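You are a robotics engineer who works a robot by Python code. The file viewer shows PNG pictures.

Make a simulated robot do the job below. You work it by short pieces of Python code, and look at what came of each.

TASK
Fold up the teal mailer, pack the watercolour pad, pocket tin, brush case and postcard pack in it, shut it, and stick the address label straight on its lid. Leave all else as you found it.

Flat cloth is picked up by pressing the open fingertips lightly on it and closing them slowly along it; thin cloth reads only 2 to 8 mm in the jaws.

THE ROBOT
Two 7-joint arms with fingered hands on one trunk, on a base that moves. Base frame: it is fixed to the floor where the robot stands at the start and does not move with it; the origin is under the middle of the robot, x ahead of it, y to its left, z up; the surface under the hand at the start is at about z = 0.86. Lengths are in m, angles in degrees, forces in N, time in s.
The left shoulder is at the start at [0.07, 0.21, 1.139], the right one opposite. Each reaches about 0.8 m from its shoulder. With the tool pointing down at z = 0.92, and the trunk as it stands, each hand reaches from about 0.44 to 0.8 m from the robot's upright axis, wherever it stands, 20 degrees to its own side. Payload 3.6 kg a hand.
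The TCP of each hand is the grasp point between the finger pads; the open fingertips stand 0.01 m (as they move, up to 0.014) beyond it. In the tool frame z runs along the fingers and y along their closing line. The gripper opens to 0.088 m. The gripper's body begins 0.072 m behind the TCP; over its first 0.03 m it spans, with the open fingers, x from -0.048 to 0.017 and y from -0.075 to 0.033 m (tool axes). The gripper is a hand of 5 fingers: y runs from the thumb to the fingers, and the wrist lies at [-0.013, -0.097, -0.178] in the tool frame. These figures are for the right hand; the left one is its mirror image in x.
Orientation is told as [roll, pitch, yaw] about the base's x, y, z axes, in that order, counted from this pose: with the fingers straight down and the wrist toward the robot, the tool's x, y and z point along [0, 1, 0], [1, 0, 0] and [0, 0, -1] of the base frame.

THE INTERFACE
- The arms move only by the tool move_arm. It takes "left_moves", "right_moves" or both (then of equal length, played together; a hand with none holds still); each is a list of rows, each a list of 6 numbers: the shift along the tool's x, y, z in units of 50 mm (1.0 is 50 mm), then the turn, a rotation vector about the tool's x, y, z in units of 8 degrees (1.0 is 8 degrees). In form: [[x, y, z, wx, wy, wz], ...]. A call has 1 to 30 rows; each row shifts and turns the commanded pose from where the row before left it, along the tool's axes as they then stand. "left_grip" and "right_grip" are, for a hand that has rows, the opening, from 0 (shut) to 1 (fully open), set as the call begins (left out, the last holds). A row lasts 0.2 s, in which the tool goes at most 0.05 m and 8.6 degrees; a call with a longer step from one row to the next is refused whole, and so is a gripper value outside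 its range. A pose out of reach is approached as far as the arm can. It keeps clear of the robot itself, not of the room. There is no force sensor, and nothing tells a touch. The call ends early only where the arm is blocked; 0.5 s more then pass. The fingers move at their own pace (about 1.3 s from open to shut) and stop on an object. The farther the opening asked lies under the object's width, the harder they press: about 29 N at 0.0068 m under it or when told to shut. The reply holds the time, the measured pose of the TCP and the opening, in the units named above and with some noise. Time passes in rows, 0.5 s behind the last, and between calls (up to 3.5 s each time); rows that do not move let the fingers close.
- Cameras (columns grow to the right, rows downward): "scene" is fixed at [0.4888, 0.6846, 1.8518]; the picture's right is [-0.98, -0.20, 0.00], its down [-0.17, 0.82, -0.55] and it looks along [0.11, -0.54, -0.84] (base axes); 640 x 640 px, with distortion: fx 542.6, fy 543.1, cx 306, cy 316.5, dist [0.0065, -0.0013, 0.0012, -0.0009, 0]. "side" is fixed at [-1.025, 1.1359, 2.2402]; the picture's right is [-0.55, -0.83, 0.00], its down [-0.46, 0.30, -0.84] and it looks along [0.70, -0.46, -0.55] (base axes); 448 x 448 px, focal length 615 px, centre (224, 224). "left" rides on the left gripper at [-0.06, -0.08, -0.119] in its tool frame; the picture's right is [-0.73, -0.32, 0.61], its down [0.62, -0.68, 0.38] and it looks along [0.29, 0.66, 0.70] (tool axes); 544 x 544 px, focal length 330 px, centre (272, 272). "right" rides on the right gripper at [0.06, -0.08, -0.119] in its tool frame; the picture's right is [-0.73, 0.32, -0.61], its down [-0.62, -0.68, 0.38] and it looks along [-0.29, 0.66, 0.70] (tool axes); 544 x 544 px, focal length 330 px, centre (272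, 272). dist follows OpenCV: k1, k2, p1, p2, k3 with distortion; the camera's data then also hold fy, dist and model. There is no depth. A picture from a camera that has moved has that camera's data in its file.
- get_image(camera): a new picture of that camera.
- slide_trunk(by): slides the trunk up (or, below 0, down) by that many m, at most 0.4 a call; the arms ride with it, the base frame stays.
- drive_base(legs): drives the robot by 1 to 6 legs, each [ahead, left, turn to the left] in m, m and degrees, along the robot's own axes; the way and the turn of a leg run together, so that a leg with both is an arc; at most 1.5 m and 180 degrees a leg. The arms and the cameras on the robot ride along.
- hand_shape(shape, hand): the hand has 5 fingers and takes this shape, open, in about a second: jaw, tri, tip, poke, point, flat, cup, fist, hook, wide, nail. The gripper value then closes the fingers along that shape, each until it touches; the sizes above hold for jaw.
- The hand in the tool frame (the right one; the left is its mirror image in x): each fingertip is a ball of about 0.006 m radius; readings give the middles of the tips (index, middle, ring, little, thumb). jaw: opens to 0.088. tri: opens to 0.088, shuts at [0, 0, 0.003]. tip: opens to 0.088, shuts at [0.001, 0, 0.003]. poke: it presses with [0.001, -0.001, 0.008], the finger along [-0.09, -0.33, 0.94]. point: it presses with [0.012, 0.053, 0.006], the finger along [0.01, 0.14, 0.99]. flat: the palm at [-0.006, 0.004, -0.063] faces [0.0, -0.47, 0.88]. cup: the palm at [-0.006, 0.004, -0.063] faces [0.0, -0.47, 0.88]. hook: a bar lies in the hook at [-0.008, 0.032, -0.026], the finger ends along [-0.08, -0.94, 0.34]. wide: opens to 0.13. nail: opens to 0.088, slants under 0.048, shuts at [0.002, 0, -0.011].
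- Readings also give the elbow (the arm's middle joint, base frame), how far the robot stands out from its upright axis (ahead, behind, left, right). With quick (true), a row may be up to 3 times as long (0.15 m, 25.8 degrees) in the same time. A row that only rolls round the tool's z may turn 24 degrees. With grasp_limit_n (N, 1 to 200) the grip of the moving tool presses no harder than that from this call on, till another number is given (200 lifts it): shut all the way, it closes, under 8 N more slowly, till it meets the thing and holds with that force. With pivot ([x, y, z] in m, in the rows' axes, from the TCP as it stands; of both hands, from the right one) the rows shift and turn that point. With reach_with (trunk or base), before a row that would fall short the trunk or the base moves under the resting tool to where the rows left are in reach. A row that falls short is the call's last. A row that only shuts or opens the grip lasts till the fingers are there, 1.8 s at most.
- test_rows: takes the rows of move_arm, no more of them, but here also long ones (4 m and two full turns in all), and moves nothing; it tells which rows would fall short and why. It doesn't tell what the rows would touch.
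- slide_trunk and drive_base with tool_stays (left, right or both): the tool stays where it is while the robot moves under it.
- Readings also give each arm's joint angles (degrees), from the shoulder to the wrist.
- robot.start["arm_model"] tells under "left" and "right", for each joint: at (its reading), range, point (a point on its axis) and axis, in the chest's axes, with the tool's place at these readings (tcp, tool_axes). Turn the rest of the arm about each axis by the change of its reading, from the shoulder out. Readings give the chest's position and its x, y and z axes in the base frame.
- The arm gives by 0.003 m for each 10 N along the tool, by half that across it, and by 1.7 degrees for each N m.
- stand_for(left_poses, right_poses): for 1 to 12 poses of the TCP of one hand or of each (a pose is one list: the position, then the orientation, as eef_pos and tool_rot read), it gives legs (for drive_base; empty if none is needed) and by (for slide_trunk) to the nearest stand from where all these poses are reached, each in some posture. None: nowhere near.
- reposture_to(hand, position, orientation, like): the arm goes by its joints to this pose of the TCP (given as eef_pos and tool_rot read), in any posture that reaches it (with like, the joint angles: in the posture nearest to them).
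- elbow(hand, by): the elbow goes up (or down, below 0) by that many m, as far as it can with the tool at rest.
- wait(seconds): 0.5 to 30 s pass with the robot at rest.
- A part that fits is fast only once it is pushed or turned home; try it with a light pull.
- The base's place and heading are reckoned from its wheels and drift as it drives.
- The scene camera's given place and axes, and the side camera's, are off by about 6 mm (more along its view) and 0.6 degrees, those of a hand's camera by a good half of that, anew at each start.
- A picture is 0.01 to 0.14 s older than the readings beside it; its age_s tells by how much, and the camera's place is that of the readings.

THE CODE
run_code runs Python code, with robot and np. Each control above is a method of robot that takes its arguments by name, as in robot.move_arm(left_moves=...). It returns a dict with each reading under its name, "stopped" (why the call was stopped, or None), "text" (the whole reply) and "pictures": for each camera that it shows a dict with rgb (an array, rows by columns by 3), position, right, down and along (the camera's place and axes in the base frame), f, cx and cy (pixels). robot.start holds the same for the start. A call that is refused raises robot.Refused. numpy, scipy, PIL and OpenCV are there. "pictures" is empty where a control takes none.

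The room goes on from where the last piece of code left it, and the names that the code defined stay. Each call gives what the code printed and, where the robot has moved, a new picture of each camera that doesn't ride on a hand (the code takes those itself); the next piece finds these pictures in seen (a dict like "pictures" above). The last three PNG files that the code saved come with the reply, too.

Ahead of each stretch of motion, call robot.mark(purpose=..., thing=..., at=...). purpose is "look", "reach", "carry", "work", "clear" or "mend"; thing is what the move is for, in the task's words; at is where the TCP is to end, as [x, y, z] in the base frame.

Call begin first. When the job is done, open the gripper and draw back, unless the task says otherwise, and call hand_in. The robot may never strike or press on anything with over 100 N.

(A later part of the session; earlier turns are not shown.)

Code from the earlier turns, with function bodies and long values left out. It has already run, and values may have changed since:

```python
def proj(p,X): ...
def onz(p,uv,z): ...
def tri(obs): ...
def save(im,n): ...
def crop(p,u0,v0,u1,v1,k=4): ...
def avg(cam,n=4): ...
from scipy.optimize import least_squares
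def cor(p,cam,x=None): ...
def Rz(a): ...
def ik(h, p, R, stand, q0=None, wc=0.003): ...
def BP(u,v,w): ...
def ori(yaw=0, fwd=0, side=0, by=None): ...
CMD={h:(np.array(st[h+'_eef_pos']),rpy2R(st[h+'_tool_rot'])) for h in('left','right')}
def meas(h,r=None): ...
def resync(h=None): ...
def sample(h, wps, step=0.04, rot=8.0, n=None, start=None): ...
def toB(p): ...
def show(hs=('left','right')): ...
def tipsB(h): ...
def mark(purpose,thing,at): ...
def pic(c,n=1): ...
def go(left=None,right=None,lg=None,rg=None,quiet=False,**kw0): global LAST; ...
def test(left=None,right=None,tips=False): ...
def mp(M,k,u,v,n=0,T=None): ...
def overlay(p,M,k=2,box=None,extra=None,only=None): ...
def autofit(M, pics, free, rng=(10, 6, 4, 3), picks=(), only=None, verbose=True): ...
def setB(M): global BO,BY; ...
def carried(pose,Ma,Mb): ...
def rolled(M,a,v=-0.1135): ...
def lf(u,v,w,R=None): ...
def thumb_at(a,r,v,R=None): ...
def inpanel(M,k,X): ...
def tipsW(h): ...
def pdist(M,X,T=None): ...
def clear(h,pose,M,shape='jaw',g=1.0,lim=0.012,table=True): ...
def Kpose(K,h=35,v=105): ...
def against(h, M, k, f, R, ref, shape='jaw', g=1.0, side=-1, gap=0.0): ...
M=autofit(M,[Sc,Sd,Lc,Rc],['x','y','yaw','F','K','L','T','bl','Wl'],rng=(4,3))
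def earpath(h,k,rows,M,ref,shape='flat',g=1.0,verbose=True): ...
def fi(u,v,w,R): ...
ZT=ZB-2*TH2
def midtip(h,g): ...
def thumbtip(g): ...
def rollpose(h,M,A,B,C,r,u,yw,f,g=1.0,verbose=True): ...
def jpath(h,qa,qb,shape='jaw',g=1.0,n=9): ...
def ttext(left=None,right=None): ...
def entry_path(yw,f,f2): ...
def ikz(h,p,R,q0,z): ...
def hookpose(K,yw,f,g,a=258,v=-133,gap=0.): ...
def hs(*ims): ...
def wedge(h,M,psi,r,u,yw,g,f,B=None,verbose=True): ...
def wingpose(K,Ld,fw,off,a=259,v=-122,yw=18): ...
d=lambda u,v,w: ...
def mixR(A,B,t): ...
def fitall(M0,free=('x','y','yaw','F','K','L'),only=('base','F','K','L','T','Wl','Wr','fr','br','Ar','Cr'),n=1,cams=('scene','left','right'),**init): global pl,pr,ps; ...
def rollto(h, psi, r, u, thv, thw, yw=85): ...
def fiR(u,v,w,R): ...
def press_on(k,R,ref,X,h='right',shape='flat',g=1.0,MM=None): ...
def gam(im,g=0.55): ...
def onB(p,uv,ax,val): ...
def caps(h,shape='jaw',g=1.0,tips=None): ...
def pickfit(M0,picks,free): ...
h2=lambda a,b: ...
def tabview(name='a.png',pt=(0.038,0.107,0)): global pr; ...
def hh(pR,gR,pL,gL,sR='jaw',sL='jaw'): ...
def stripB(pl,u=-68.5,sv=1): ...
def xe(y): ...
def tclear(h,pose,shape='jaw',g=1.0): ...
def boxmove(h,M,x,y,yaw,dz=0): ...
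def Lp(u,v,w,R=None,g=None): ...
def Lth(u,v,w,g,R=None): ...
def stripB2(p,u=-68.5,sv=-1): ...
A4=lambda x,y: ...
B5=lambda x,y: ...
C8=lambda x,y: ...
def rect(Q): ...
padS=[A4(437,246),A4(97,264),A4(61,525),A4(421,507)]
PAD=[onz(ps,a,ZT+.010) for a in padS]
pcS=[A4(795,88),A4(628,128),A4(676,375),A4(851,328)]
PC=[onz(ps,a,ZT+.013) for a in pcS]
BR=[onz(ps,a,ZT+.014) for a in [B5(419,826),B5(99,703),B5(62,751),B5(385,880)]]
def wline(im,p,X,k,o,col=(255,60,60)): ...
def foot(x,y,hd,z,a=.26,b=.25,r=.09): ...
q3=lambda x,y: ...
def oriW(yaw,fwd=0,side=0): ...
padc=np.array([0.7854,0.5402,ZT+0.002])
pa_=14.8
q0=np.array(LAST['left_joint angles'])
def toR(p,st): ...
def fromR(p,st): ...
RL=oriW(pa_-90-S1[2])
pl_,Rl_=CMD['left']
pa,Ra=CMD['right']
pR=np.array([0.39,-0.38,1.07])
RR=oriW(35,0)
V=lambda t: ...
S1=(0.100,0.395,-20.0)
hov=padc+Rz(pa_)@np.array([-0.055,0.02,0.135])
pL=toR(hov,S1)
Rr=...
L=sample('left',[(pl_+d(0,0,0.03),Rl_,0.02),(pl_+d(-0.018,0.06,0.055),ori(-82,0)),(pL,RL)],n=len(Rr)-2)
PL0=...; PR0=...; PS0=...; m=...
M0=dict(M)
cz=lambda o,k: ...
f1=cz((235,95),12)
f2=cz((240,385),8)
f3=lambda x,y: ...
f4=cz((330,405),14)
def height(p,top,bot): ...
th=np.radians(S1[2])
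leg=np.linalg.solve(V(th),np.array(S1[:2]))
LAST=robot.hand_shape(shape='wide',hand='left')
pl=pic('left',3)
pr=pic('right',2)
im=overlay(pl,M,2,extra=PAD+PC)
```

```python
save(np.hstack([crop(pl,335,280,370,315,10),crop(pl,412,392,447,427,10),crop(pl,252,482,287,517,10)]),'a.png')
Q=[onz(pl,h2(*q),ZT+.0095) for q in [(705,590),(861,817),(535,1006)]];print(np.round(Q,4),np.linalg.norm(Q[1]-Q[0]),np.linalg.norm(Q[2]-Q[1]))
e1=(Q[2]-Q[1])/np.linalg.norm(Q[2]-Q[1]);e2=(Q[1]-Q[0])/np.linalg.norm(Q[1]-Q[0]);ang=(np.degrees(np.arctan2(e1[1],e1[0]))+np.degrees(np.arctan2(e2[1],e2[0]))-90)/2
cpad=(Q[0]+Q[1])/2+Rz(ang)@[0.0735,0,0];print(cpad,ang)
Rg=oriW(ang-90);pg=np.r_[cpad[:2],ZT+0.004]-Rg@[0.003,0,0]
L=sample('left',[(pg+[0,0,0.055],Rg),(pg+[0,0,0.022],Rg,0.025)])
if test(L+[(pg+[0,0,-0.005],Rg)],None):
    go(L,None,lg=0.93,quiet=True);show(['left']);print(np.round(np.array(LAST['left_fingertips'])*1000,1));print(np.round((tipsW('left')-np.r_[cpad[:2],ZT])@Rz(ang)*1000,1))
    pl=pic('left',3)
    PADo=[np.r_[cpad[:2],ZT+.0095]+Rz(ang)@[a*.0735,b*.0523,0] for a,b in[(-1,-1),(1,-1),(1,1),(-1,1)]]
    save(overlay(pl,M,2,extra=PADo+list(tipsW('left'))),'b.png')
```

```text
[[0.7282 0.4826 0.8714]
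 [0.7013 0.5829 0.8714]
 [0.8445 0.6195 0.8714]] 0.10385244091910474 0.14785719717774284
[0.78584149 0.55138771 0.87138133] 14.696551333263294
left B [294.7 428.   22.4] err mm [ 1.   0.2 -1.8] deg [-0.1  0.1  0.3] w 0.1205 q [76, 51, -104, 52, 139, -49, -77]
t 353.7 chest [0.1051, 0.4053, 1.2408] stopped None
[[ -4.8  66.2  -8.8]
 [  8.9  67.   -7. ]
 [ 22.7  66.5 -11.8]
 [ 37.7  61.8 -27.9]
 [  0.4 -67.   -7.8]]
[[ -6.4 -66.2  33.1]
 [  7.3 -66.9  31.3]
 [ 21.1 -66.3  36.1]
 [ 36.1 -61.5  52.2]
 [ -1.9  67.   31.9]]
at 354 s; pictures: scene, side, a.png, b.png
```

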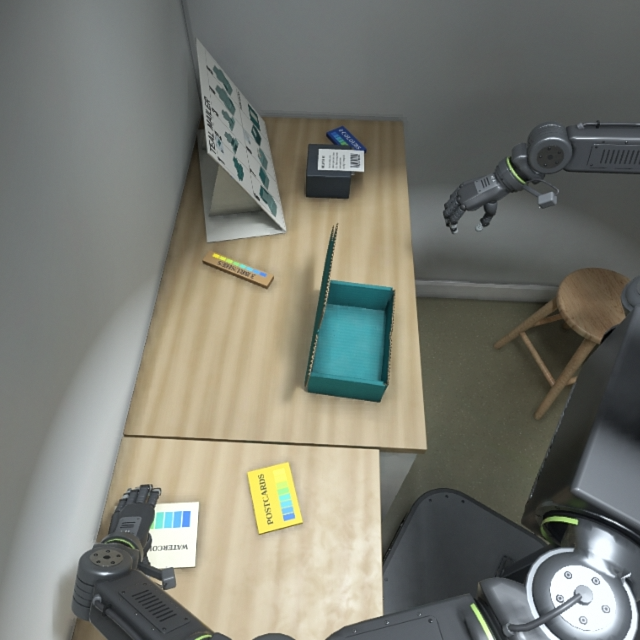

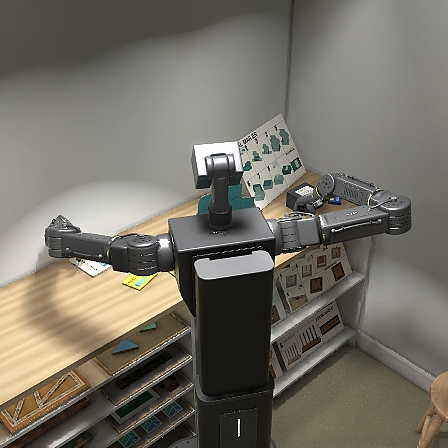

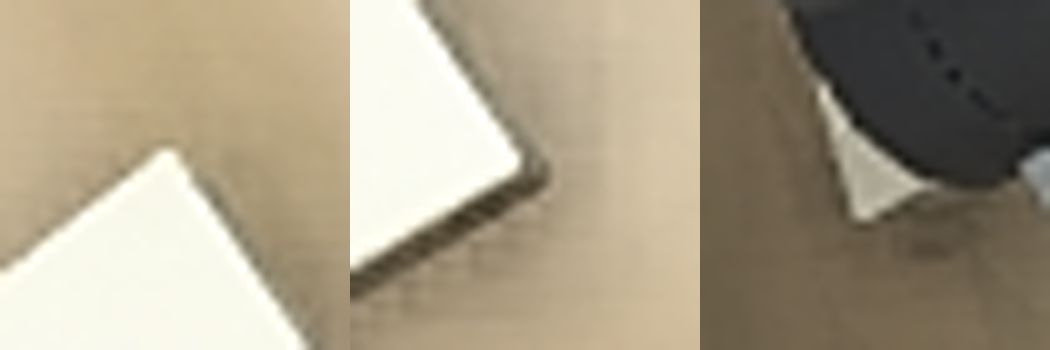

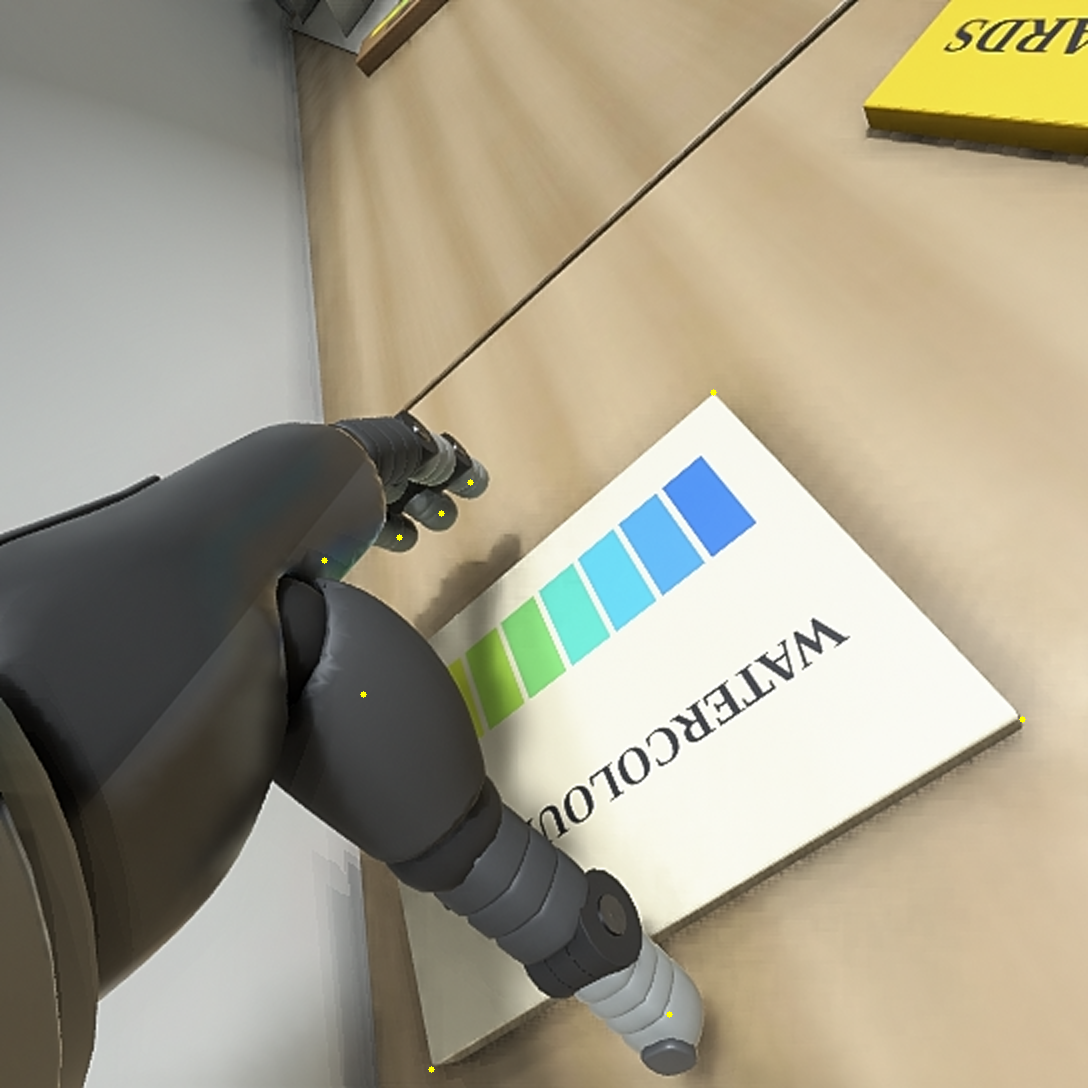

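```python
pl_,Rl_=CMD['left']
L=sample('left',[(pl_+[0,0,-0.0205],Rl_)],n=2)
go(L,None,quiet=True)
go([L[-1]]*2,None,lg=0.6,quiet=True,grasp_limit_n=14);show(['left']);print(np.round((tipsW('left')-np.r_[cpad[:2],ZT])@Rz(ang)*1000,1))
if 0.095<LAST['left_width']<0.112:
    mark('carry','watercolour pad',BP(0,0,0.004))
    L=sample('left',[(L[-1][0]+[0,0,0.012],Rl_,0.008),(L[-1][0]+[-0.008,0,0.045],Rl_,0.02)])
    go(L,None,quiet=True);show(['left']);print(np.round(np.array(LAST['left_fingertips'])*1000,1))
pl=pic('left',2);save(crop(pl,0,0,544,544,2),'b.png')
```

```text
left B [294.2 427.3   4.4] err mm [ 0.4 -0.5  0.7] deg [-0.2 -0.1  0.1] w 0.0951 q [73, 49, -102, 48, 140, -49, -80]
t 356.2 chest [0.1022, 0.405, 1.2407] stopped None
[[ -8.1 -55.2   6.9]
 [  6.8 -55.4   4.1]
 [ 20.3 -55.7   8.1]
 [ 32.5 -45.7  20.4]
 [ -3.7  57.5   7.6]]
left B [287.4 428.8  47.3] err mm [ 1.6  0.5 -1.4] deg [0.1 0.  0.2] w 0.0951 q [82, 54, -107, 60, 137, -48, -72]
t 357.6 chest [0.1053, 0.4044, 1.2383] stopped None
[[ -5.2  55.5  -1.6]
 [  9.6  55.2   0.9]
 [ 22.7  55.3  -2.1]
 [ 35.1  45.3 -14. ]
 [ -0.3 -57.4  -1.8]]
at 358 s; pictures: scene, side, b.png
```

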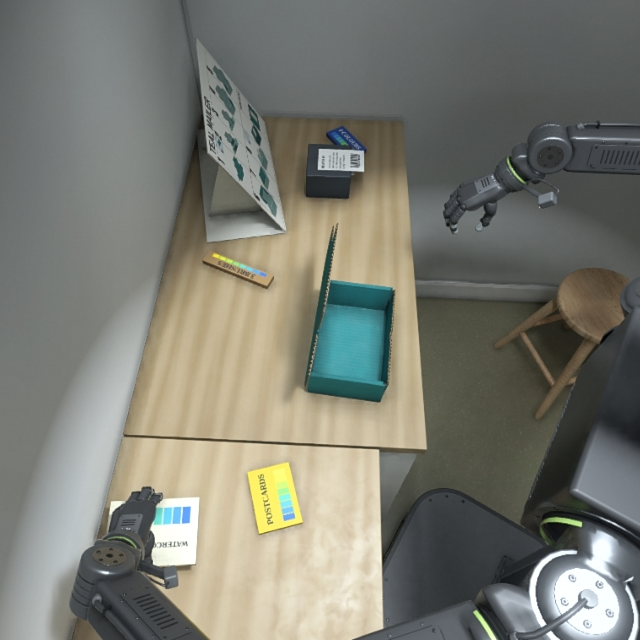

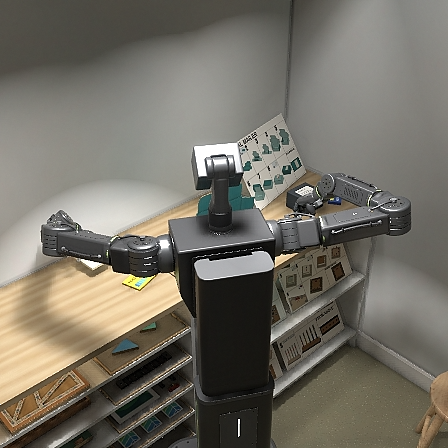

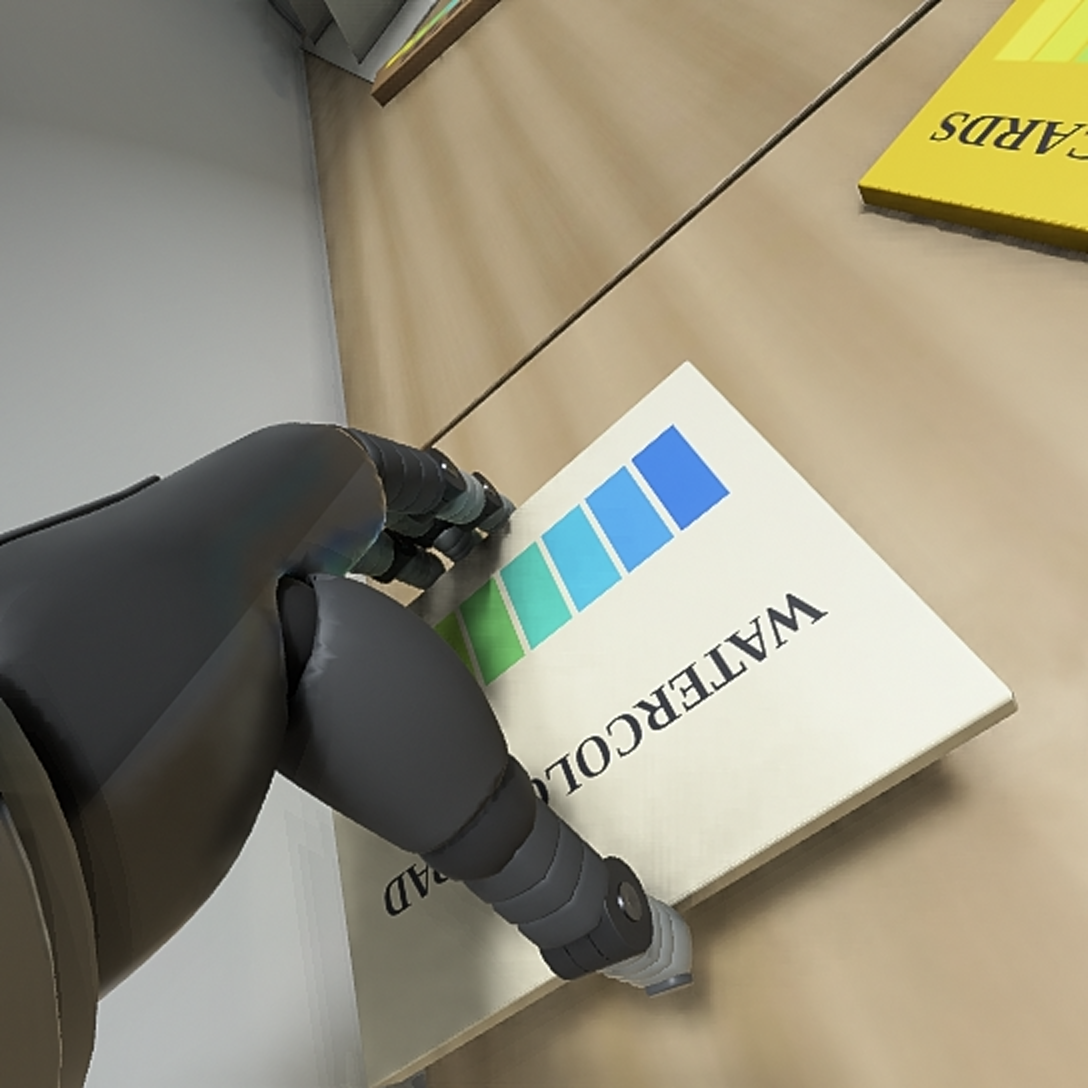

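```python
tinc=np.array([0.6375,-0.5305,ZT+.009]);brc=np.array([0.805,-0.0445,ZT+.009]);pcc=np.array([0.6005,0.435,ZT+.008])
brg=brc+Rz(-13.5)@[-0.042,0,0]
qL=[50,40,-60,110,40,-65,30];qR=[50,40,-60,100,60,-60,0]
for st in [(0.06,0.0,0,1.24),(0.08,-0.02,9,1.24),(0.08,-0.02,9,1.18),(0.09,-0.04,9,1.24),(0.10,-0.04,9,1.2),(0.08,-0.03,15,1.24),(0.10,-0.03,5,1.24)]:
    F_=foot(*st[:3],0,a=.228,b=.225,r=.11);n_=F_[:,:2]@[.988,.156]
    print(st,'gap %.3f'%(.384-n_.max()))
    for nm,h,p,R in [('padin','left',BP(0,0,.004),ori(0,0)),('padup','left',BP(-0.06,0.04,.11),ori(0,0)),('postc','left',pcc,oriW(26)),('tin','right',tinc,oriW(44)),('tinin','right',BP(-.02,0,.02),ori(0,0)),('brush','right',brg,oriW(76.5,0,-10))]:
        r=ik(h,p,R,st,qL if h=='left' else qR);print('    ',nm,np.round(r[0]),'%.4f'%r[1],'%.0f'%r[2])
print(np.round(oriW(76.5,0,-10),2))
```

```text
(0.06, 0.0, 0, 1.24) gap 0.081
     padin [  81.   35. -119.  116.   27.  -70.  109.] 0.0001 11
     padup [ 109.   41. -132.  140.   38.  -73.  117.] 0.0002 4
     postc [ 48.  66. -70.  89.  39. -50.  66.] 0.0000 31
     tin [ 60.  42. -34.  11.  90. -69. -92.] 0.0290 9
     tinin [  89.   -4. -123.   97.   45.  -69.  117.] 0.0001 12
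     brush [ 69.  -3. -66.  11.  98. -49. -83.] 0.0342 9
(0.08, -0.02, 9, 1.24) gap 0.080
     padin [  80.   28. -118.  114.   27.  -69.  104.] 0.0001 12
     padup [ 107.   36. -129.  138.   38.  -71.  113.] 0.0002 6
     postc [ 57.  57. -78.  84.  41. -49.  61.] 0.0000 32
     tin [ 43.  63. -48.  34. 119. -65. -85.] 0.0001 16
     tinin [  94.   -2. -129.  104.   48.  -71.  130.] 0.0001 10
     brush [ 64.  17. -69.  38.  93. -49. -65.] 0.0000 32
(0.08, -0.02, 9, 1.18) gap 0.080
     padin [  95.   27. -122.  120.   37.  -68.  108.] 0.0001 13
     padup [ 120.   36. -127.  141.   51.  -68.  110.] 0.0002 3
     postc [ 70.  61. -87.  90.  47. -53.  61.] 0.0000 28
     tin [ 48.  72. -56.  47. 123. -64. -76.] 0.0001 17
     tinin [ 106.   -3. -127.  109.   58.  -68.  130.] 0.0001 13
     brush [ 71.  23. -77.  49.  96. -51. -55.] 0.0000 30
(0.09, -0.04, 9, 1.24) gap 0.073
     padin [  78.   33. -116.  117.   25.  -69.  101.] 0.0001 12
     padup [ 105.   42. -128.  141.   36.  -72.  109.] 0.0002 3
     postc [ 56.  59. -77.  83.  42. -47.  58.] 0.0000 34
     tin [ 31.  67. -39.  49. 116. -60. -77.] 0.0000 21
     tinin [  94.   -6. -128.  101.   50.  -72.  130.] 0.0001 9
     brush [ 64.  17. -71.  42.  90. -48. -59.] 0.0000 33
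(0.1, -0.04, 9, 1.2) gap 0.063
     padin [  89.   33. -122.  123.   31.  -70.  107.] 0.0001 11
     padup [ 115.   42. -129.  144.   45.  -70.  108.] 0.0068 0
     postc [ 63.  64. -81.  90.  46. -51.  59.] 0.0000 30
     tin [ 26.  75. -36.  59. 118. -59. -71.] 0.0000 22
     tinin [ 103.   -8. -127.  107.   57.  -70.  132.] 0.0001 11
     brush [ 68.  23. -76.  55.  90. -48. -49.] 0.0000 33
(0.08, -0.03, 15, 1.24) gap 0.071
     padin [  78.   24. -115.  109.   28.  -66.   98.] 0.0001 15
     padup [ 104.   32. -125.  134.   39.  -68.  108.] 0.0001 10
     postc [ 61.  48. -80.  76.  43. -48.  56.] 0.0000 33
     tin [ 18.  70. -24.  44. 119. -62. -82.] 0.0001 19
     tinin [  96.    1. -131.  107.   49.  -71.  135.] 0.0001 10
     brush [ 61.  28. -69.  50.  90. -47. -56.] 0.0000 34
(0.1, -0.03, 5, 1.24) gap 0.054
     padin [  80.   36. -120.  121.   23.  -72.  107.] 0.0001 9
     padup [ 107.   43. -132.  144.   36.  -73.  114.] 0.0087 0
     postc [ 47.  66. -69.  90.  39. -49.  62.] 0.0000 32
     tin [ 41.  64. -49.  46. 117. -61. -78.] 0.0000 20
     tinin [  93.   -9. -127.  101.   49.  -72.  129.] 0.0001 9
     brush [ 65.  12. -72.  40.  91. -48. -61.] 0.0000 33
[[-0.96  0.23  0.17]
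 [ 0.23  0.97 -0.04]
 [-0.17  0.   -0.98]]
at 358 s; pictures: none, as the robot has not moved
```

```python
def cur(): 
    x,y,h=LAST['robot x, y, heading'];return (x,y,h)
def leg_to(a,b):
    th=np.radians(b[2]-a[2]);dv=(Rz(a[2]).T@np.array([b[0]-a[0],b[1]-a[1],0]))[:2]
    lg=np.linalg.solve(V(th),dv) if abs(th)>1e-4 else dv
    def at(s):
        xy=(V(th*s)@(lg*s) if abs(th*s)>1e-4 else lg*s);w=Rz(a[2])@np.r_[xy,0];return (a[0]+w[0],a[1]+w[1],a[2]+np.degrees(th)*s)
    return [float(lg[0]),float(lg[1]),float(b[2]-a[2])],at
def gap(st):
    F_=foot(*st[:3],0,a=.228,b=.225,r=.11);F_=np.array([F_[i]+(F_[i+1]-F_[i])*t for i in range(len(F_)-1) for t in np.linspace(0,1,8)]);n_=F_[:,:2]@[.988,.156];t_=F_[:,:2]@[-.156,.988]
    return np.minimum(.47-n_,np.where(t_<.238,.384-n_,np.hypot(np.maximum(.384-n_,0),t_-.238))).min()
def objclear(pose,half,off,MM=None,lim=.03):
    g_=np.array([[a,b,c] for a in np.linspace(-1,1,15) for b in np.linspace(-1,1,11) for c in(-1,1)])*half+off
    W_=g_@pose[1].T+pose[0];return ', '.join('%s %.0f'%(k,v.min()*1000) for k,v in pdist(MM or M,W_).items() if v.min()<lim)
PADH=np.array([.0735,.0523,.0048]);PADO=np.array([.004,-.001,.0])
S2=(0.075,-0.025,13.0);Sa=cur();lg,at=leg_to(Sa,S2);print(Sa,lg)
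pC=np.array([0.43,0.215,0.99]);RC=oriW(-15)
pRr=toR(meas('right')[0],Sa);RRr=Rz(Sa[2]).T@meas('right')[1]
for s in np.linspace(0,1,8):
    st=at(s);pz=(fromR(pC,st),Rz(st[2])@RC);print(np.round(st,3),'%.3f'%gap(st),np.round(pz[0],3),clear('left',pz,M,'wide',1,lim=.05),'|',objclear(pz,PADH,PADO,lim=.05),'|',np.round(fromR(pRr,st),3),np.round(fromR(toR(LAST['right_elbow'],Sa),st),2))
pl_,Rl_=CMD['left']
L=sample('left',[(pl_+[-0.05,-0.01,0.055],Rz(8)@Rl_),(fromR(pC,Sa),Rz(Sa[2])@RC)],step=.035,rot=6);print(len(L),test(L,None))
```

```text
(0.1018, 0.4075, -19.8) [-0.0011180250121416322, -0.43930227611561534, 32.8]
[  0.102   0.408 -19.8  ] 0.037 [0.579 0.464 0.99 ]  |  | [ 0.339 -0.082  1.068] [-0.04 -0.09  1.28]
[  0.083   0.348 -15.114] 0.036 [0.554 0.443 0.99 ]  |  | [ 0.359 -0.121  1.068] [-0.02 -0.16  1.28]
[  0.069   0.287 -10.429] 0.040 [0.531 0.42  0.99 ]  |  | [ 0.383 -0.158  1.068] [ 0.01 -0.22  1.28]
[ 0.06   0.224 -5.743] 0.048 [0.509 0.395 0.99 ]  |  | [ 0.409 -0.193  1.068] [ 0.04 -0.29  1.28]
[ 0.056  0.162 -1.057] 0.058 [0.49  0.369 0.99 ]  |  | [ 0.438 -0.225  1.068] [ 0.08 -0.35  1.28]
[0.057 0.099 3.629] 0.074 [0.473 0.341 0.99 ]  |  | [ 0.47  -0.256  1.068] [ 0.12 -0.41  1.28]
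[0.064 0.037 8.314] 0.086 [0.458 0.312 0.99 ] Wl:index 46 |  | [ 0.504 -0.283  1.068] [ 0.17 -0.47  1.28]
[ 0.075 -0.025 13.   ] 0.078 [0.446 0.281 0.99 ]  | F 47, fl 50, Al 46, Bl 46, Cl 46 | [ 0.54  -0.308  1.068] [ 0.22 -0.52  1.28]
8 True
at 358 s; pictures: scene, side
```

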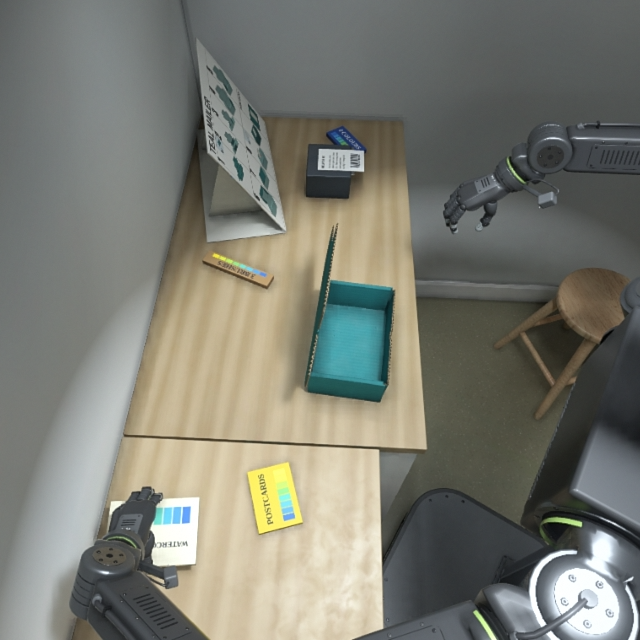

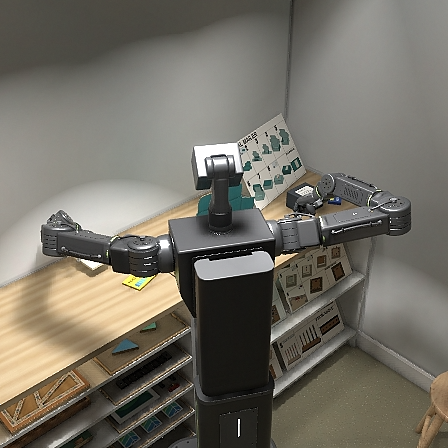

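```python
ok=go(L,None,quiet=True);show(['left'])
if ok and LAST['left_width']>0.09:
    LAST=robot.drive_base(legs=[lg]);print(LAST['robot x, y, heading'],LAST['stopped']);resync();show()
    pl=pic('left',3);pr=pic('right',3);ps=pic('scene',2)
    m=autofit(M,[pl,pr],['x','y','yaw'],rng=(10,6,4,3),only=['base','F','K','L','T','Wl','Wr','Ar','Al'])
    save(overlay(pl,m,2),'b.png');save(overlay(pr,m,2),'c.png')
```

```text
left B [ 84.4 355.5 125.2] err mm [ 0.1 -0.5 -1.1] deg [0.1 0.1 0.2] w 0.0957 q [100, 72, -118, 135, 44, -54, 65]
t 360.0 chest [0.1032, 0.4068, 1.2407] stopped None
[0.0779, -0.0314, 12.5] None
left B [-58.7 172.1 124.8] err mm [0. 0. 0.] deg [0. 0. 0.] w 0.0957 q [100, 72, -118, 135, 44, -54, 65]
right B [ -13.  -421.3  204.9] err mm [0. 0. 0.] deg [0. 0. 0.] w 0.0349 q [54, 105, -59, 122, 108, -46, -22]
t 363.2 chest [0.0786, -0.032, 1.2414] stopped None
{'x': np.float64(0.5235), 'y': np.float64(0.1029), 'yaw': np.float64(3.5)} n {'base': 26, 'F': 7, 'K': 2, 'Wl': 18, 'Al': 4, 'Wr': 19, 'Ar': 29} med 0.12
at 363 s; pictures: scene, side, b.png, c.png
```

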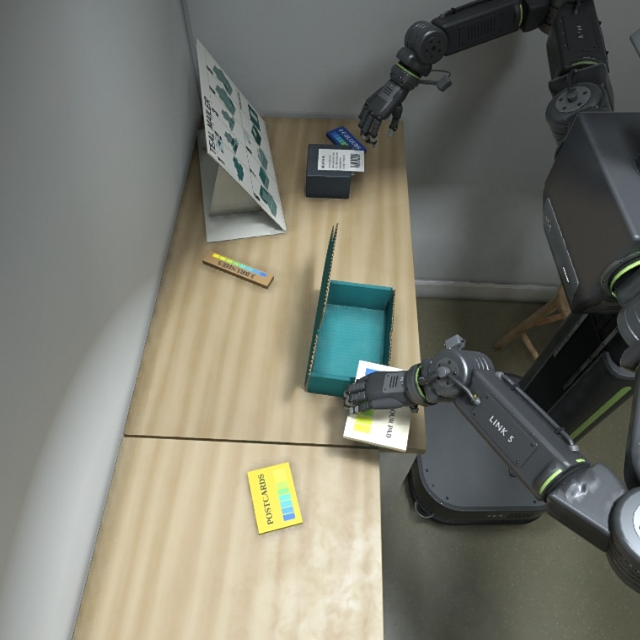

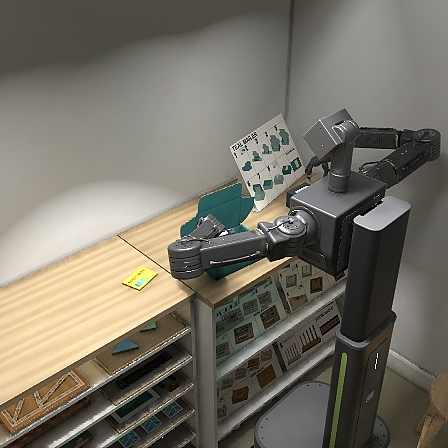

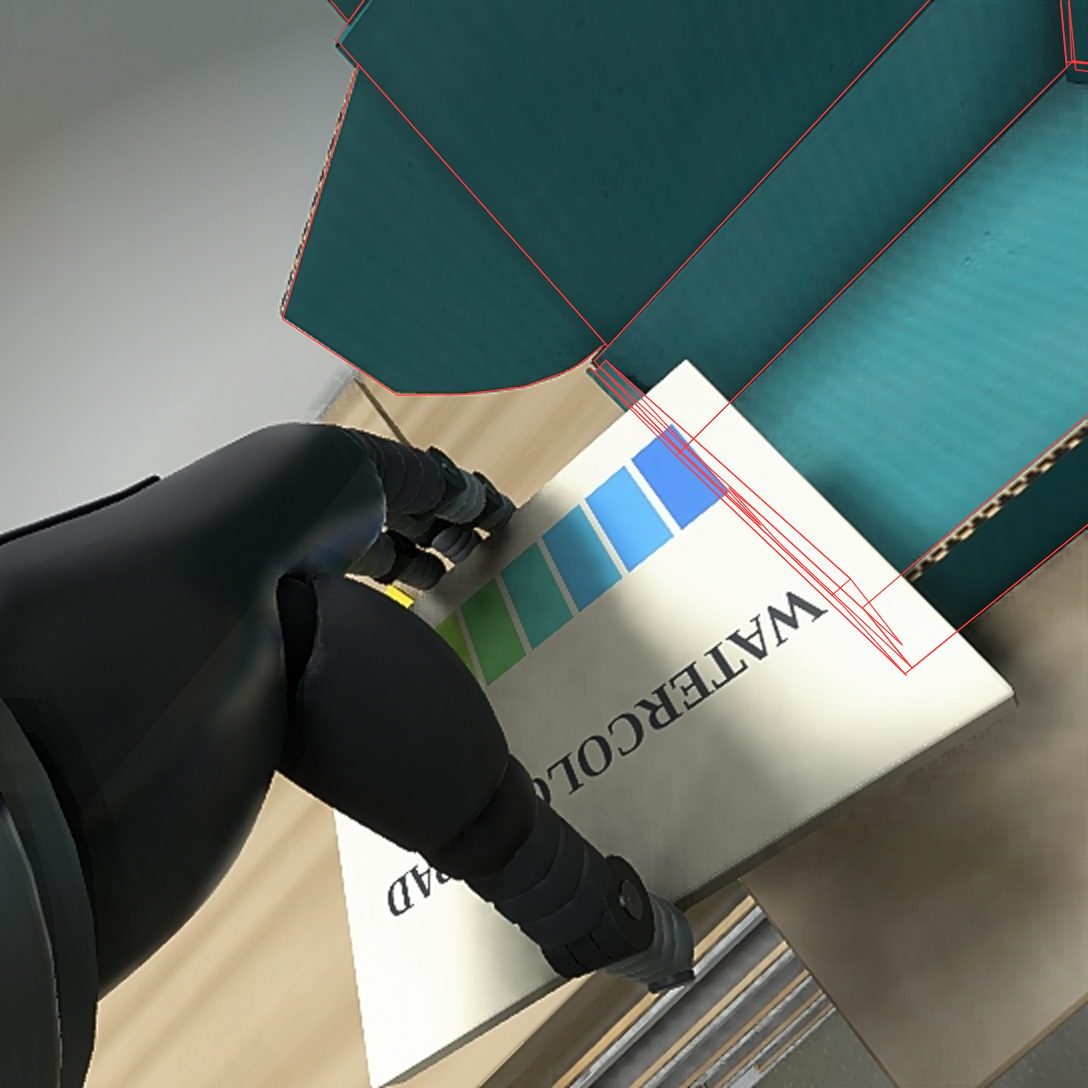

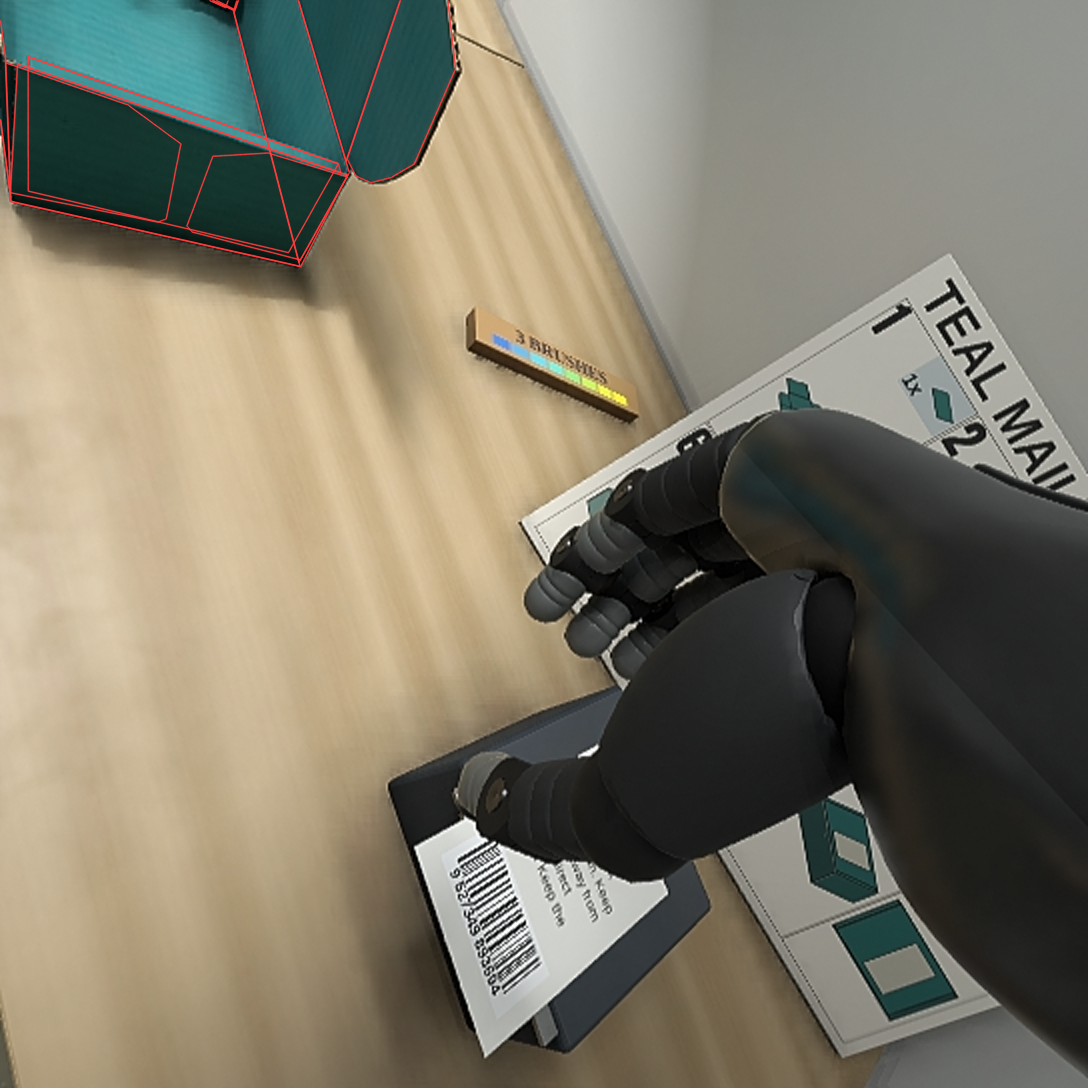

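```python
PRlab=pr
LM=[(pr,np.array([0.7194,-0.0413,0.8745]),h2(476,340)),(pr,np.array([0.8831,-0.0803,0.8745]),h2(638,416)),(pr,np.array([0.7235,-0.184,0.8644]),h2(519,523)),(pr,np.array([0.8655,-0.1274,1.1241]),h2(950,254))]
for k_,f_ in [('base',(-72,-113.5)),('base',(72,-113.5))]: LM.append((pr,mp(M0,k_,*f_),proj(pr,mp(m,k_,*f_))))
for k_,f_ in [('Wl',(256,168.5)),('Wl',(208,168.5)),('base',(72,-113.5)),('F',(-147,60))]: LM.append((pl,mp(M0,k_,*f_),proj(pl,mp(m,k_,*f_))))
def fitodo(LM):
    s=least_squares(lambda x:np.concatenate([proj(p,Rz(x[2])@(X-[.55,0,0])+[.55+x[0],x[1],0])-q for p,X,q in LM]),[0,0,0],x_scale=[.001,.001,.1]);print(np.round(s.x,4),np.round(s.fun,1));return s.x
ODO=fitodo(LM)
def T2O(X): return (np.array(X)-[.55,0,0])@Rz(ODO[2]).T+[.55+ODO[0],ODO[1],0]
def pic(c,n=1):
    p=cor(avg(c,n),c)
    if c in('scene','side'):
        p=dict(p);p['position']=T2O(p['position'])
        for k in('right','down','along'): p[k]=Rz(ODO[2])@np.array(p[k])
    return p
ps=pic('scene',3)
m=autofit(m,[ps,pl,pr],['x','y','yaw'],rng=(4,3),only=['base','F','K','L','T','Wl','Wr','Ar','Al']);M.update(m);setB(M)
pt,Rt_=meas('left')
Q=[Rt_.T@(onz(pl,h2(*q),pt[2]+.0033)-pt) for q in [(686,360),(1014,693),(373,1086)]];print(np.round(np.array(Q)*1000,1),(Q[0]+Q[2])/2*1000)
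x,y,h_=cur();stand=(x,y,h_,LAST['chest position'][2])
Rp=ori(0,0);pin=BP(0.0005,-0.004,0.0062)
W=[(BP(-0.04,0.05,0.108),Rp),(BP(-0.003,0.0,0.092),Rp,0.03),(pin+d(0,0,0.07),Rp,0.02),(pin+d(0,0,0.018),Rp,0.025)]
L=sample('left',W,step=.035)
for b in L: print(np.round(toB(b[0])*1000),clear('left',b,M,'wide',1,lim=.012,table=False),'|',objclear(b,PADH,PADO,lim=.02))
print(test(L+[(pin,Rp)],None))
```

```text
[ 2.200e-03 -3.000e-04 -4.853e-01] [-0.3  0.   0.7 -0.2 -0.1  0.9  0.3  0.8  0.2  0.   0.1 -0.1 -0.1  0.3
 -0.1  0.3 -0.3  0.2  0.2  0.1]
{'x': np.float64(0.5239), 'y': np.float64(0.1028), 'yaw': np.float64(3.4)} n {'base': 35, 'F': 30, 'K': 22, 'L': 50, 'T': 21, 'Wl': 22, 'Al': 16, 'Wr': 42, 'Ar': 48} med 0.28
[[-69.2  49.3  -3.3]
 [-70.3 -52.8  -3.5]
 [ 77.5 -53.2  -3.3]] [ 4.12321475 -1.94965611 -3.29621648]
[-58. 139. 120.]  | 
[-51. 107. 116.]  | 
[-45.  74. 111.]  | 
[-36.  44. 106.]  | 
[-19.  22.  99.] L:ring 10 | F 19, Bl 20, Cl 20
[-3. -0. 91.] L:ring -5 | 
[ 1. -4. 72.] F:thumb 5, K:middle 2, L:ring -6 | 
[ 1. -4. 48.] F:thumb -2, K:middle -5, L:ring 1 | 
[ 1. -4. 24.] F:thumb -4, K:middle -6, L:little 11 | base 19, F 19, K 20
True
at 363 s; pictures: scene, side
```

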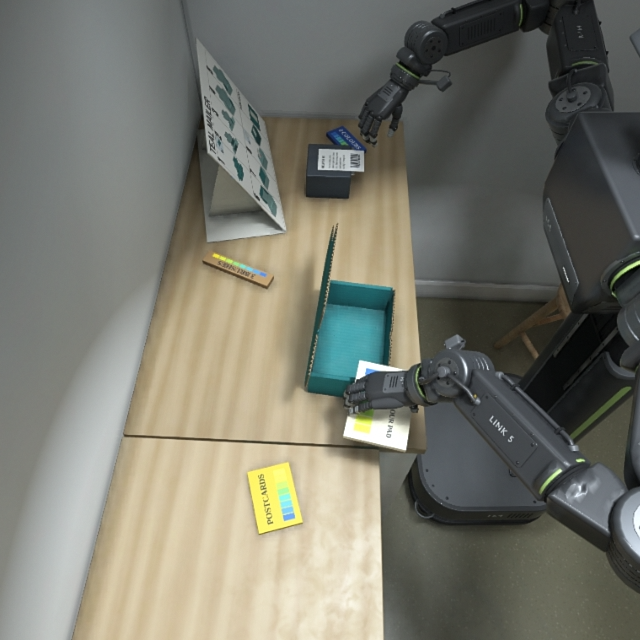

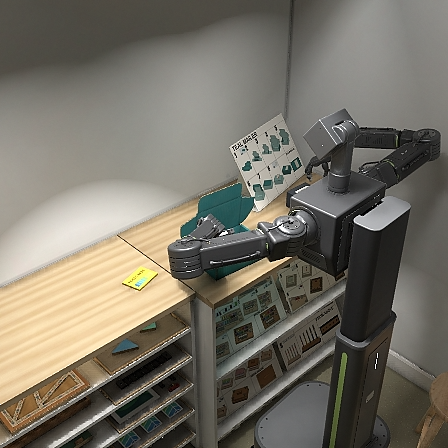

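```python
save(crop(ps,295,115,385,205,11),'a.png');save(gam(crop(PRlab,180,330,370,540,5),.7),'b.png')
for nm,a,b in [('lab FL',B5(868,310),h2(415,847)),('lab FR',B5(871,205),h2(484,1057)),('lab BR',B5(645,194),h2(668,893)),('disp BR top',B5(595,172),h2(710,907))]:
    print(nm,tri([(ps,a),(PRlab,b)]))
```

```text
lab FL (array([ 0.56713851, -0.35248059,  0.9361816 ]), [array([-0.2, -0.2]), array([-0.7, -0.1])])
lab FR (array([ 0.57626802, -0.4251213 ,  0.9395058 ]), [array([-0.1, -0.1]), array([-0.6, -0.1])])
lab BR (array([ 0.68847146, -0.40883014,  0.93928781]), [array([0.1, 0.2]), array([0.5, 0.2])])
disp BR top (array([ 0.71747075, -0.42472399,  0.93569533]), [array([0. , 0.1]), array([0.3, 0.1])])
at 363 s; pictures: a.png, b.png
```

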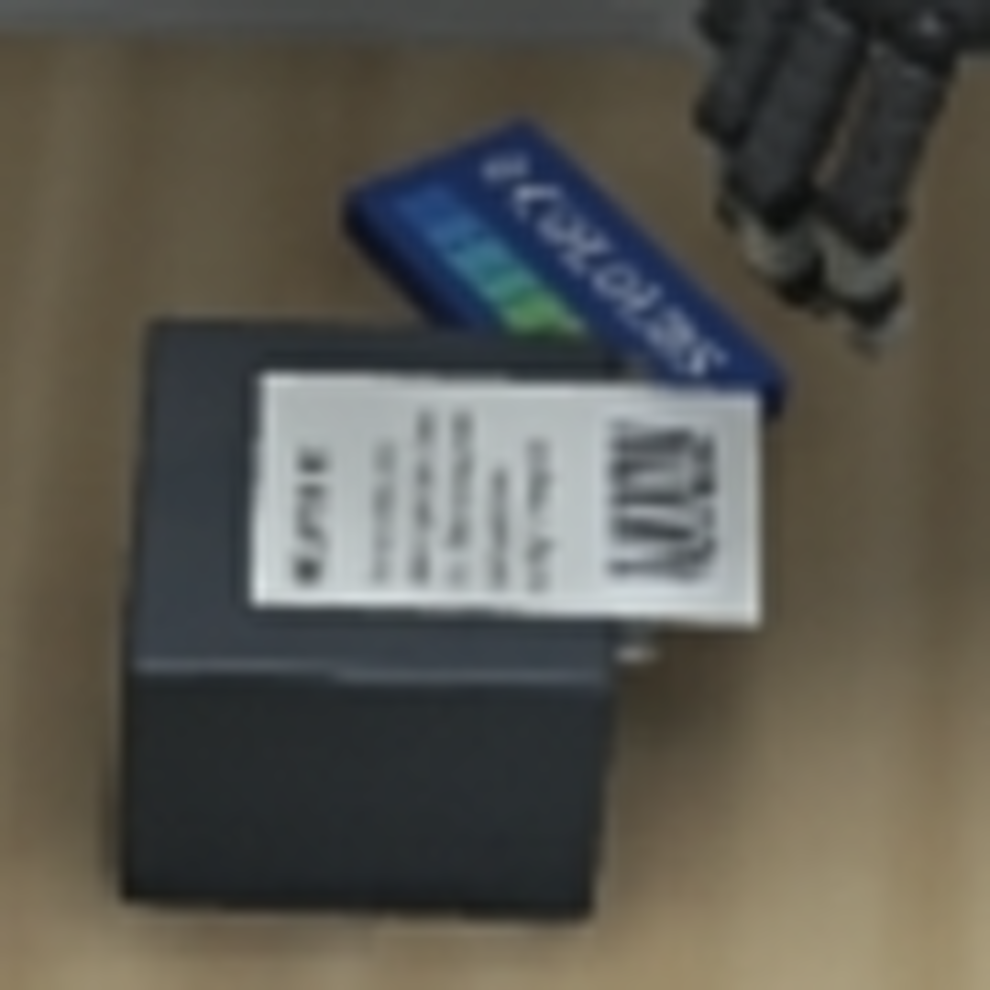

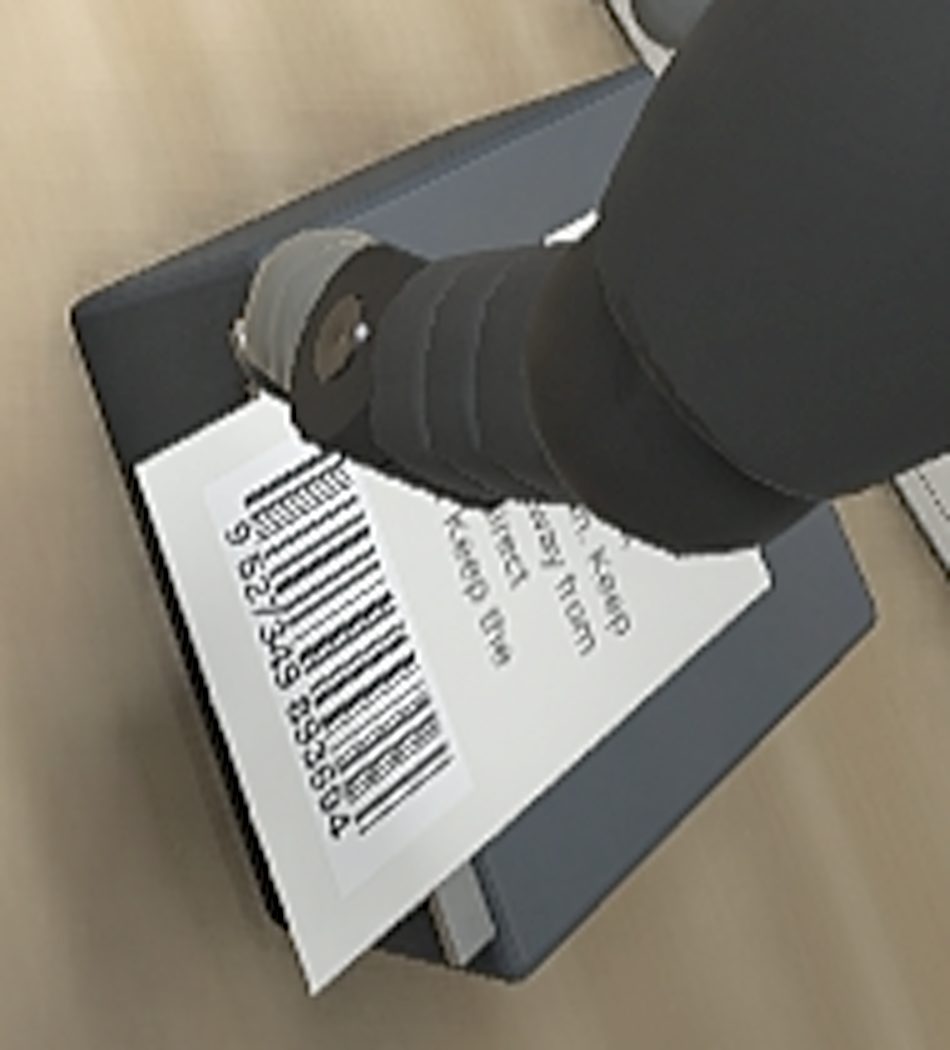

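```python
save(gam(crop(ps,400,260,560,320,6),.6),'a.png')
tt=np.array([-.156,.988]);nn=np.array([.988,.156])
for q in [(420,298),(480,300),(540,303)]: X=onz(ps,np.array(q,float),0.0);print(np.round(X,3),X[:2]@tt)
for q in [(403,120),(300,117.5)]: X=onz(ps,np.array(q,float),ZT);print(np.round(X,3),X[:2]@tt)
tin=T2O([0.6375,-0.5305,ZT+.009]);print(tin)
qR0=np.array(LAST['right_joint angles'])
for nm,p,R in [('44',tin+Rz(134)@[.012,0,0],oriW(44)),('44 tilt',tin+Rz(134)@[.012,0,0],oriW(44,0,-6)),('-46',tin,oriW(-46)),('in0',BP(-.02,0.01,.02),ori(0,0)),('in90',BP(-.025,0,.02),ori(90,0))]:
    r=ik('right',p,R,stand,qR0);w=p+R@[-.013,-.097,-.178];print(nm,np.round(r[0]),'%.4f'%r[1],'%.0f'%r[2],'wrist t %.3f'%(w[:2]@tt))
pa,Ra=CMD['right']
for yw in (44,-46):
    Rr=sample('right',[(np.array([0.575,-0.47,1.04]),oriW(yw*.7+14)),(tin+[0,0,.06],oriW(yw)),(tin,oriW(yw)),(tin+[0,0,.13],oriW(yw))]);print(yw,test(None,Rr))
    ye=0 if yw==44 else 90
    Rr+=sample('right',[(np.array([0.49,-0.25,1.02]),oriW((yw+ye)/2)),(BP(-0.05,-0.08,.11),ori(ye*.9,0)),(BP(-.022,0,.10),ori(ye,0)),(BP(-.022,0,.02),ori(ye,0))],start=Rr[-1]);print(len(Rr),test(None,Rr))
```

```text
[ 0.289 -0.7    0.   ] -0.7369872780247074
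[ 0.042 -0.741  0.   ] -0.7390849772237265
[-0.203 -0.777 -0.   ] -0.7361220766116376
[ 0.491 -0.673  0.862] -0.741033781894387
[ 0.782 -0.622  0.862] -0.7366842431297721
[ 0.63521823 -0.5314763   0.87088133]
44 [ 19.  70. -26.  50. 117. -60. -78.] 0.0000 21 wrist t -0.681
44 tilt [  5.  69. -11.  59. 110. -54. -75.] 0.0000 27 wrist t -0.665
-46 [ 39.  82. -68.  83.  43. -49.  86.] 0.0000 32 wrist t -0.552
in0 [  94.   -2. -129.  101.   50.  -71.  131.] 0.0001 10 wrist t 0.028
in90 [ 62.  27. -87.  97.  72. -47. -13.] 0.0000 34 wrist t -0.076
44 True
right hand would fall short: row 11, 12, 13, 14, 15 (row 11: joint 4 at its end (1 is at the shoulder); short by 0.04 m and 3.0 degrees; another posture of the arm reaches the last pose; with reach_with the robot looks for a place from which the rows are in reach)
32 False
-46 True
right hand would fall short: row 13, 14 (row 13: joint 4 at its end (1 is at the shoulder); short by 0.023 m and 5.0 degrees; another posture of the arm reaches the last pose; with reach_with the robot looks for a place from which the rows are in reach)
38 False
at 363 s; pictures: scene, side, a.png
```

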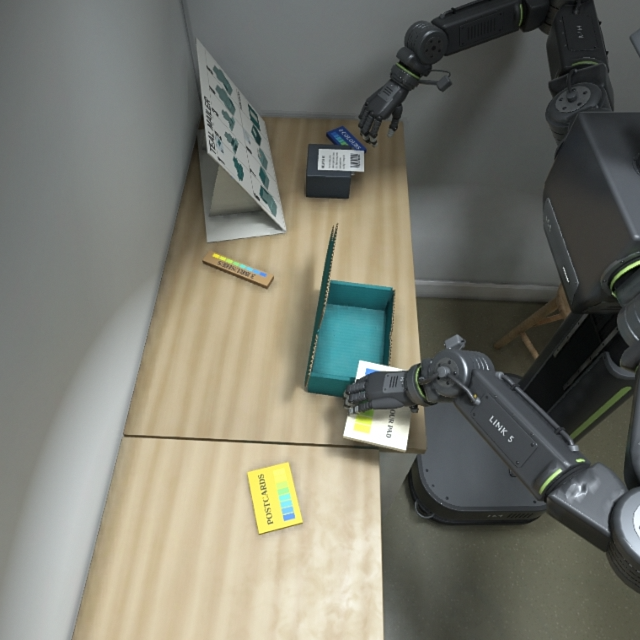

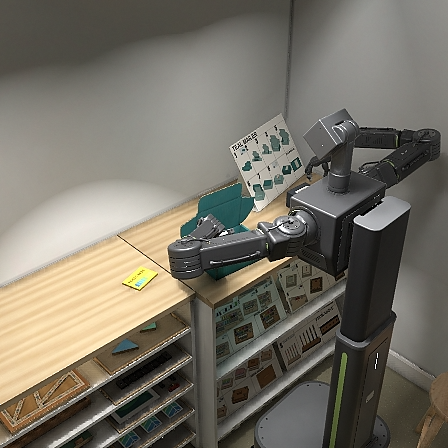

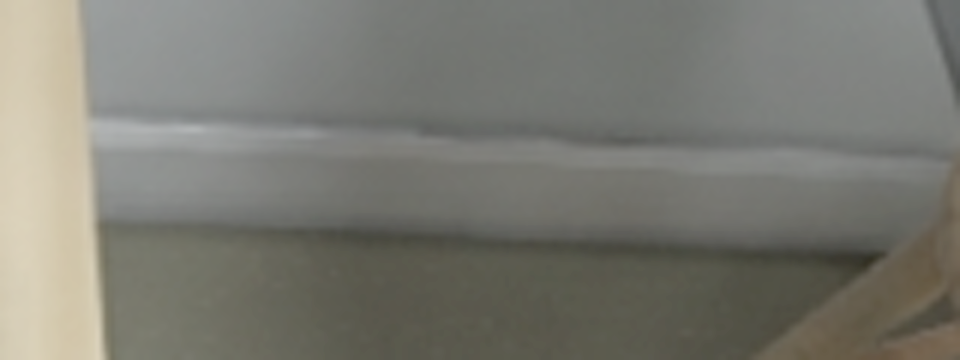

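```python
Rtin=oriW(-46.5)
pin=BP(0.001,-0.004,0.0062)
W=[(BP(-0.04,0.05,0.108),Rp),(BP(-0.003,0.0,0.092),Rp,0.03),(pin+d(0,0,0.07),Rp,0.02),(pin+d(0,0,0.022),Rp,0.025)]
L=sample('left',W,step=.03)
hovR=(tin+[-0.008,0,0.095],Rtin)
Rr=sample('right',[(np.array([0.60,-0.46,1.05]),oriW(0)),hovR],rot=8.3);print(len(L),len(Rr))
L=sample('left',W,step=.03,n=max(len(L),len(Rr)))
if test(L,Rr):
    go(L,Rr,quiet=True);show();print(np.round(tipsB('left')*1000,1))
    pl=pic('left',2);pr=pic('right',2)
    save(overlay(pl,M,2),'b.png');save(crop(pr,0,0,544,544,2),'c.png')
```

```text
10 12
left B [ 0.7 -2.1 28.6] err mm [-0.3  1.9  0.4] deg [-0.1  0.2 -0.2] w 0.0957 q [81, 28, -113, 114, 32, -68, 97]
right B [  66.4 -637.5  103.1] err mm [1.1 1.8 0.9] deg [-0.1  0.4  0.1] w 0.0349 q [41, 92, -59, 95, 51, -59, 79]
t 367.1 chest [0.0796, -0.0321, 1.2378] stopped None
[[ 55.7  -7.   28.1]
 [ 55.9   7.3  27.5]
 [ 55.3  20.5  30.4]
 [ 46.4  33.6  44. ]
 [-55.8  -2.5  31.4]]
at 367 s; pictures: scene, side, b.png, c.png
```

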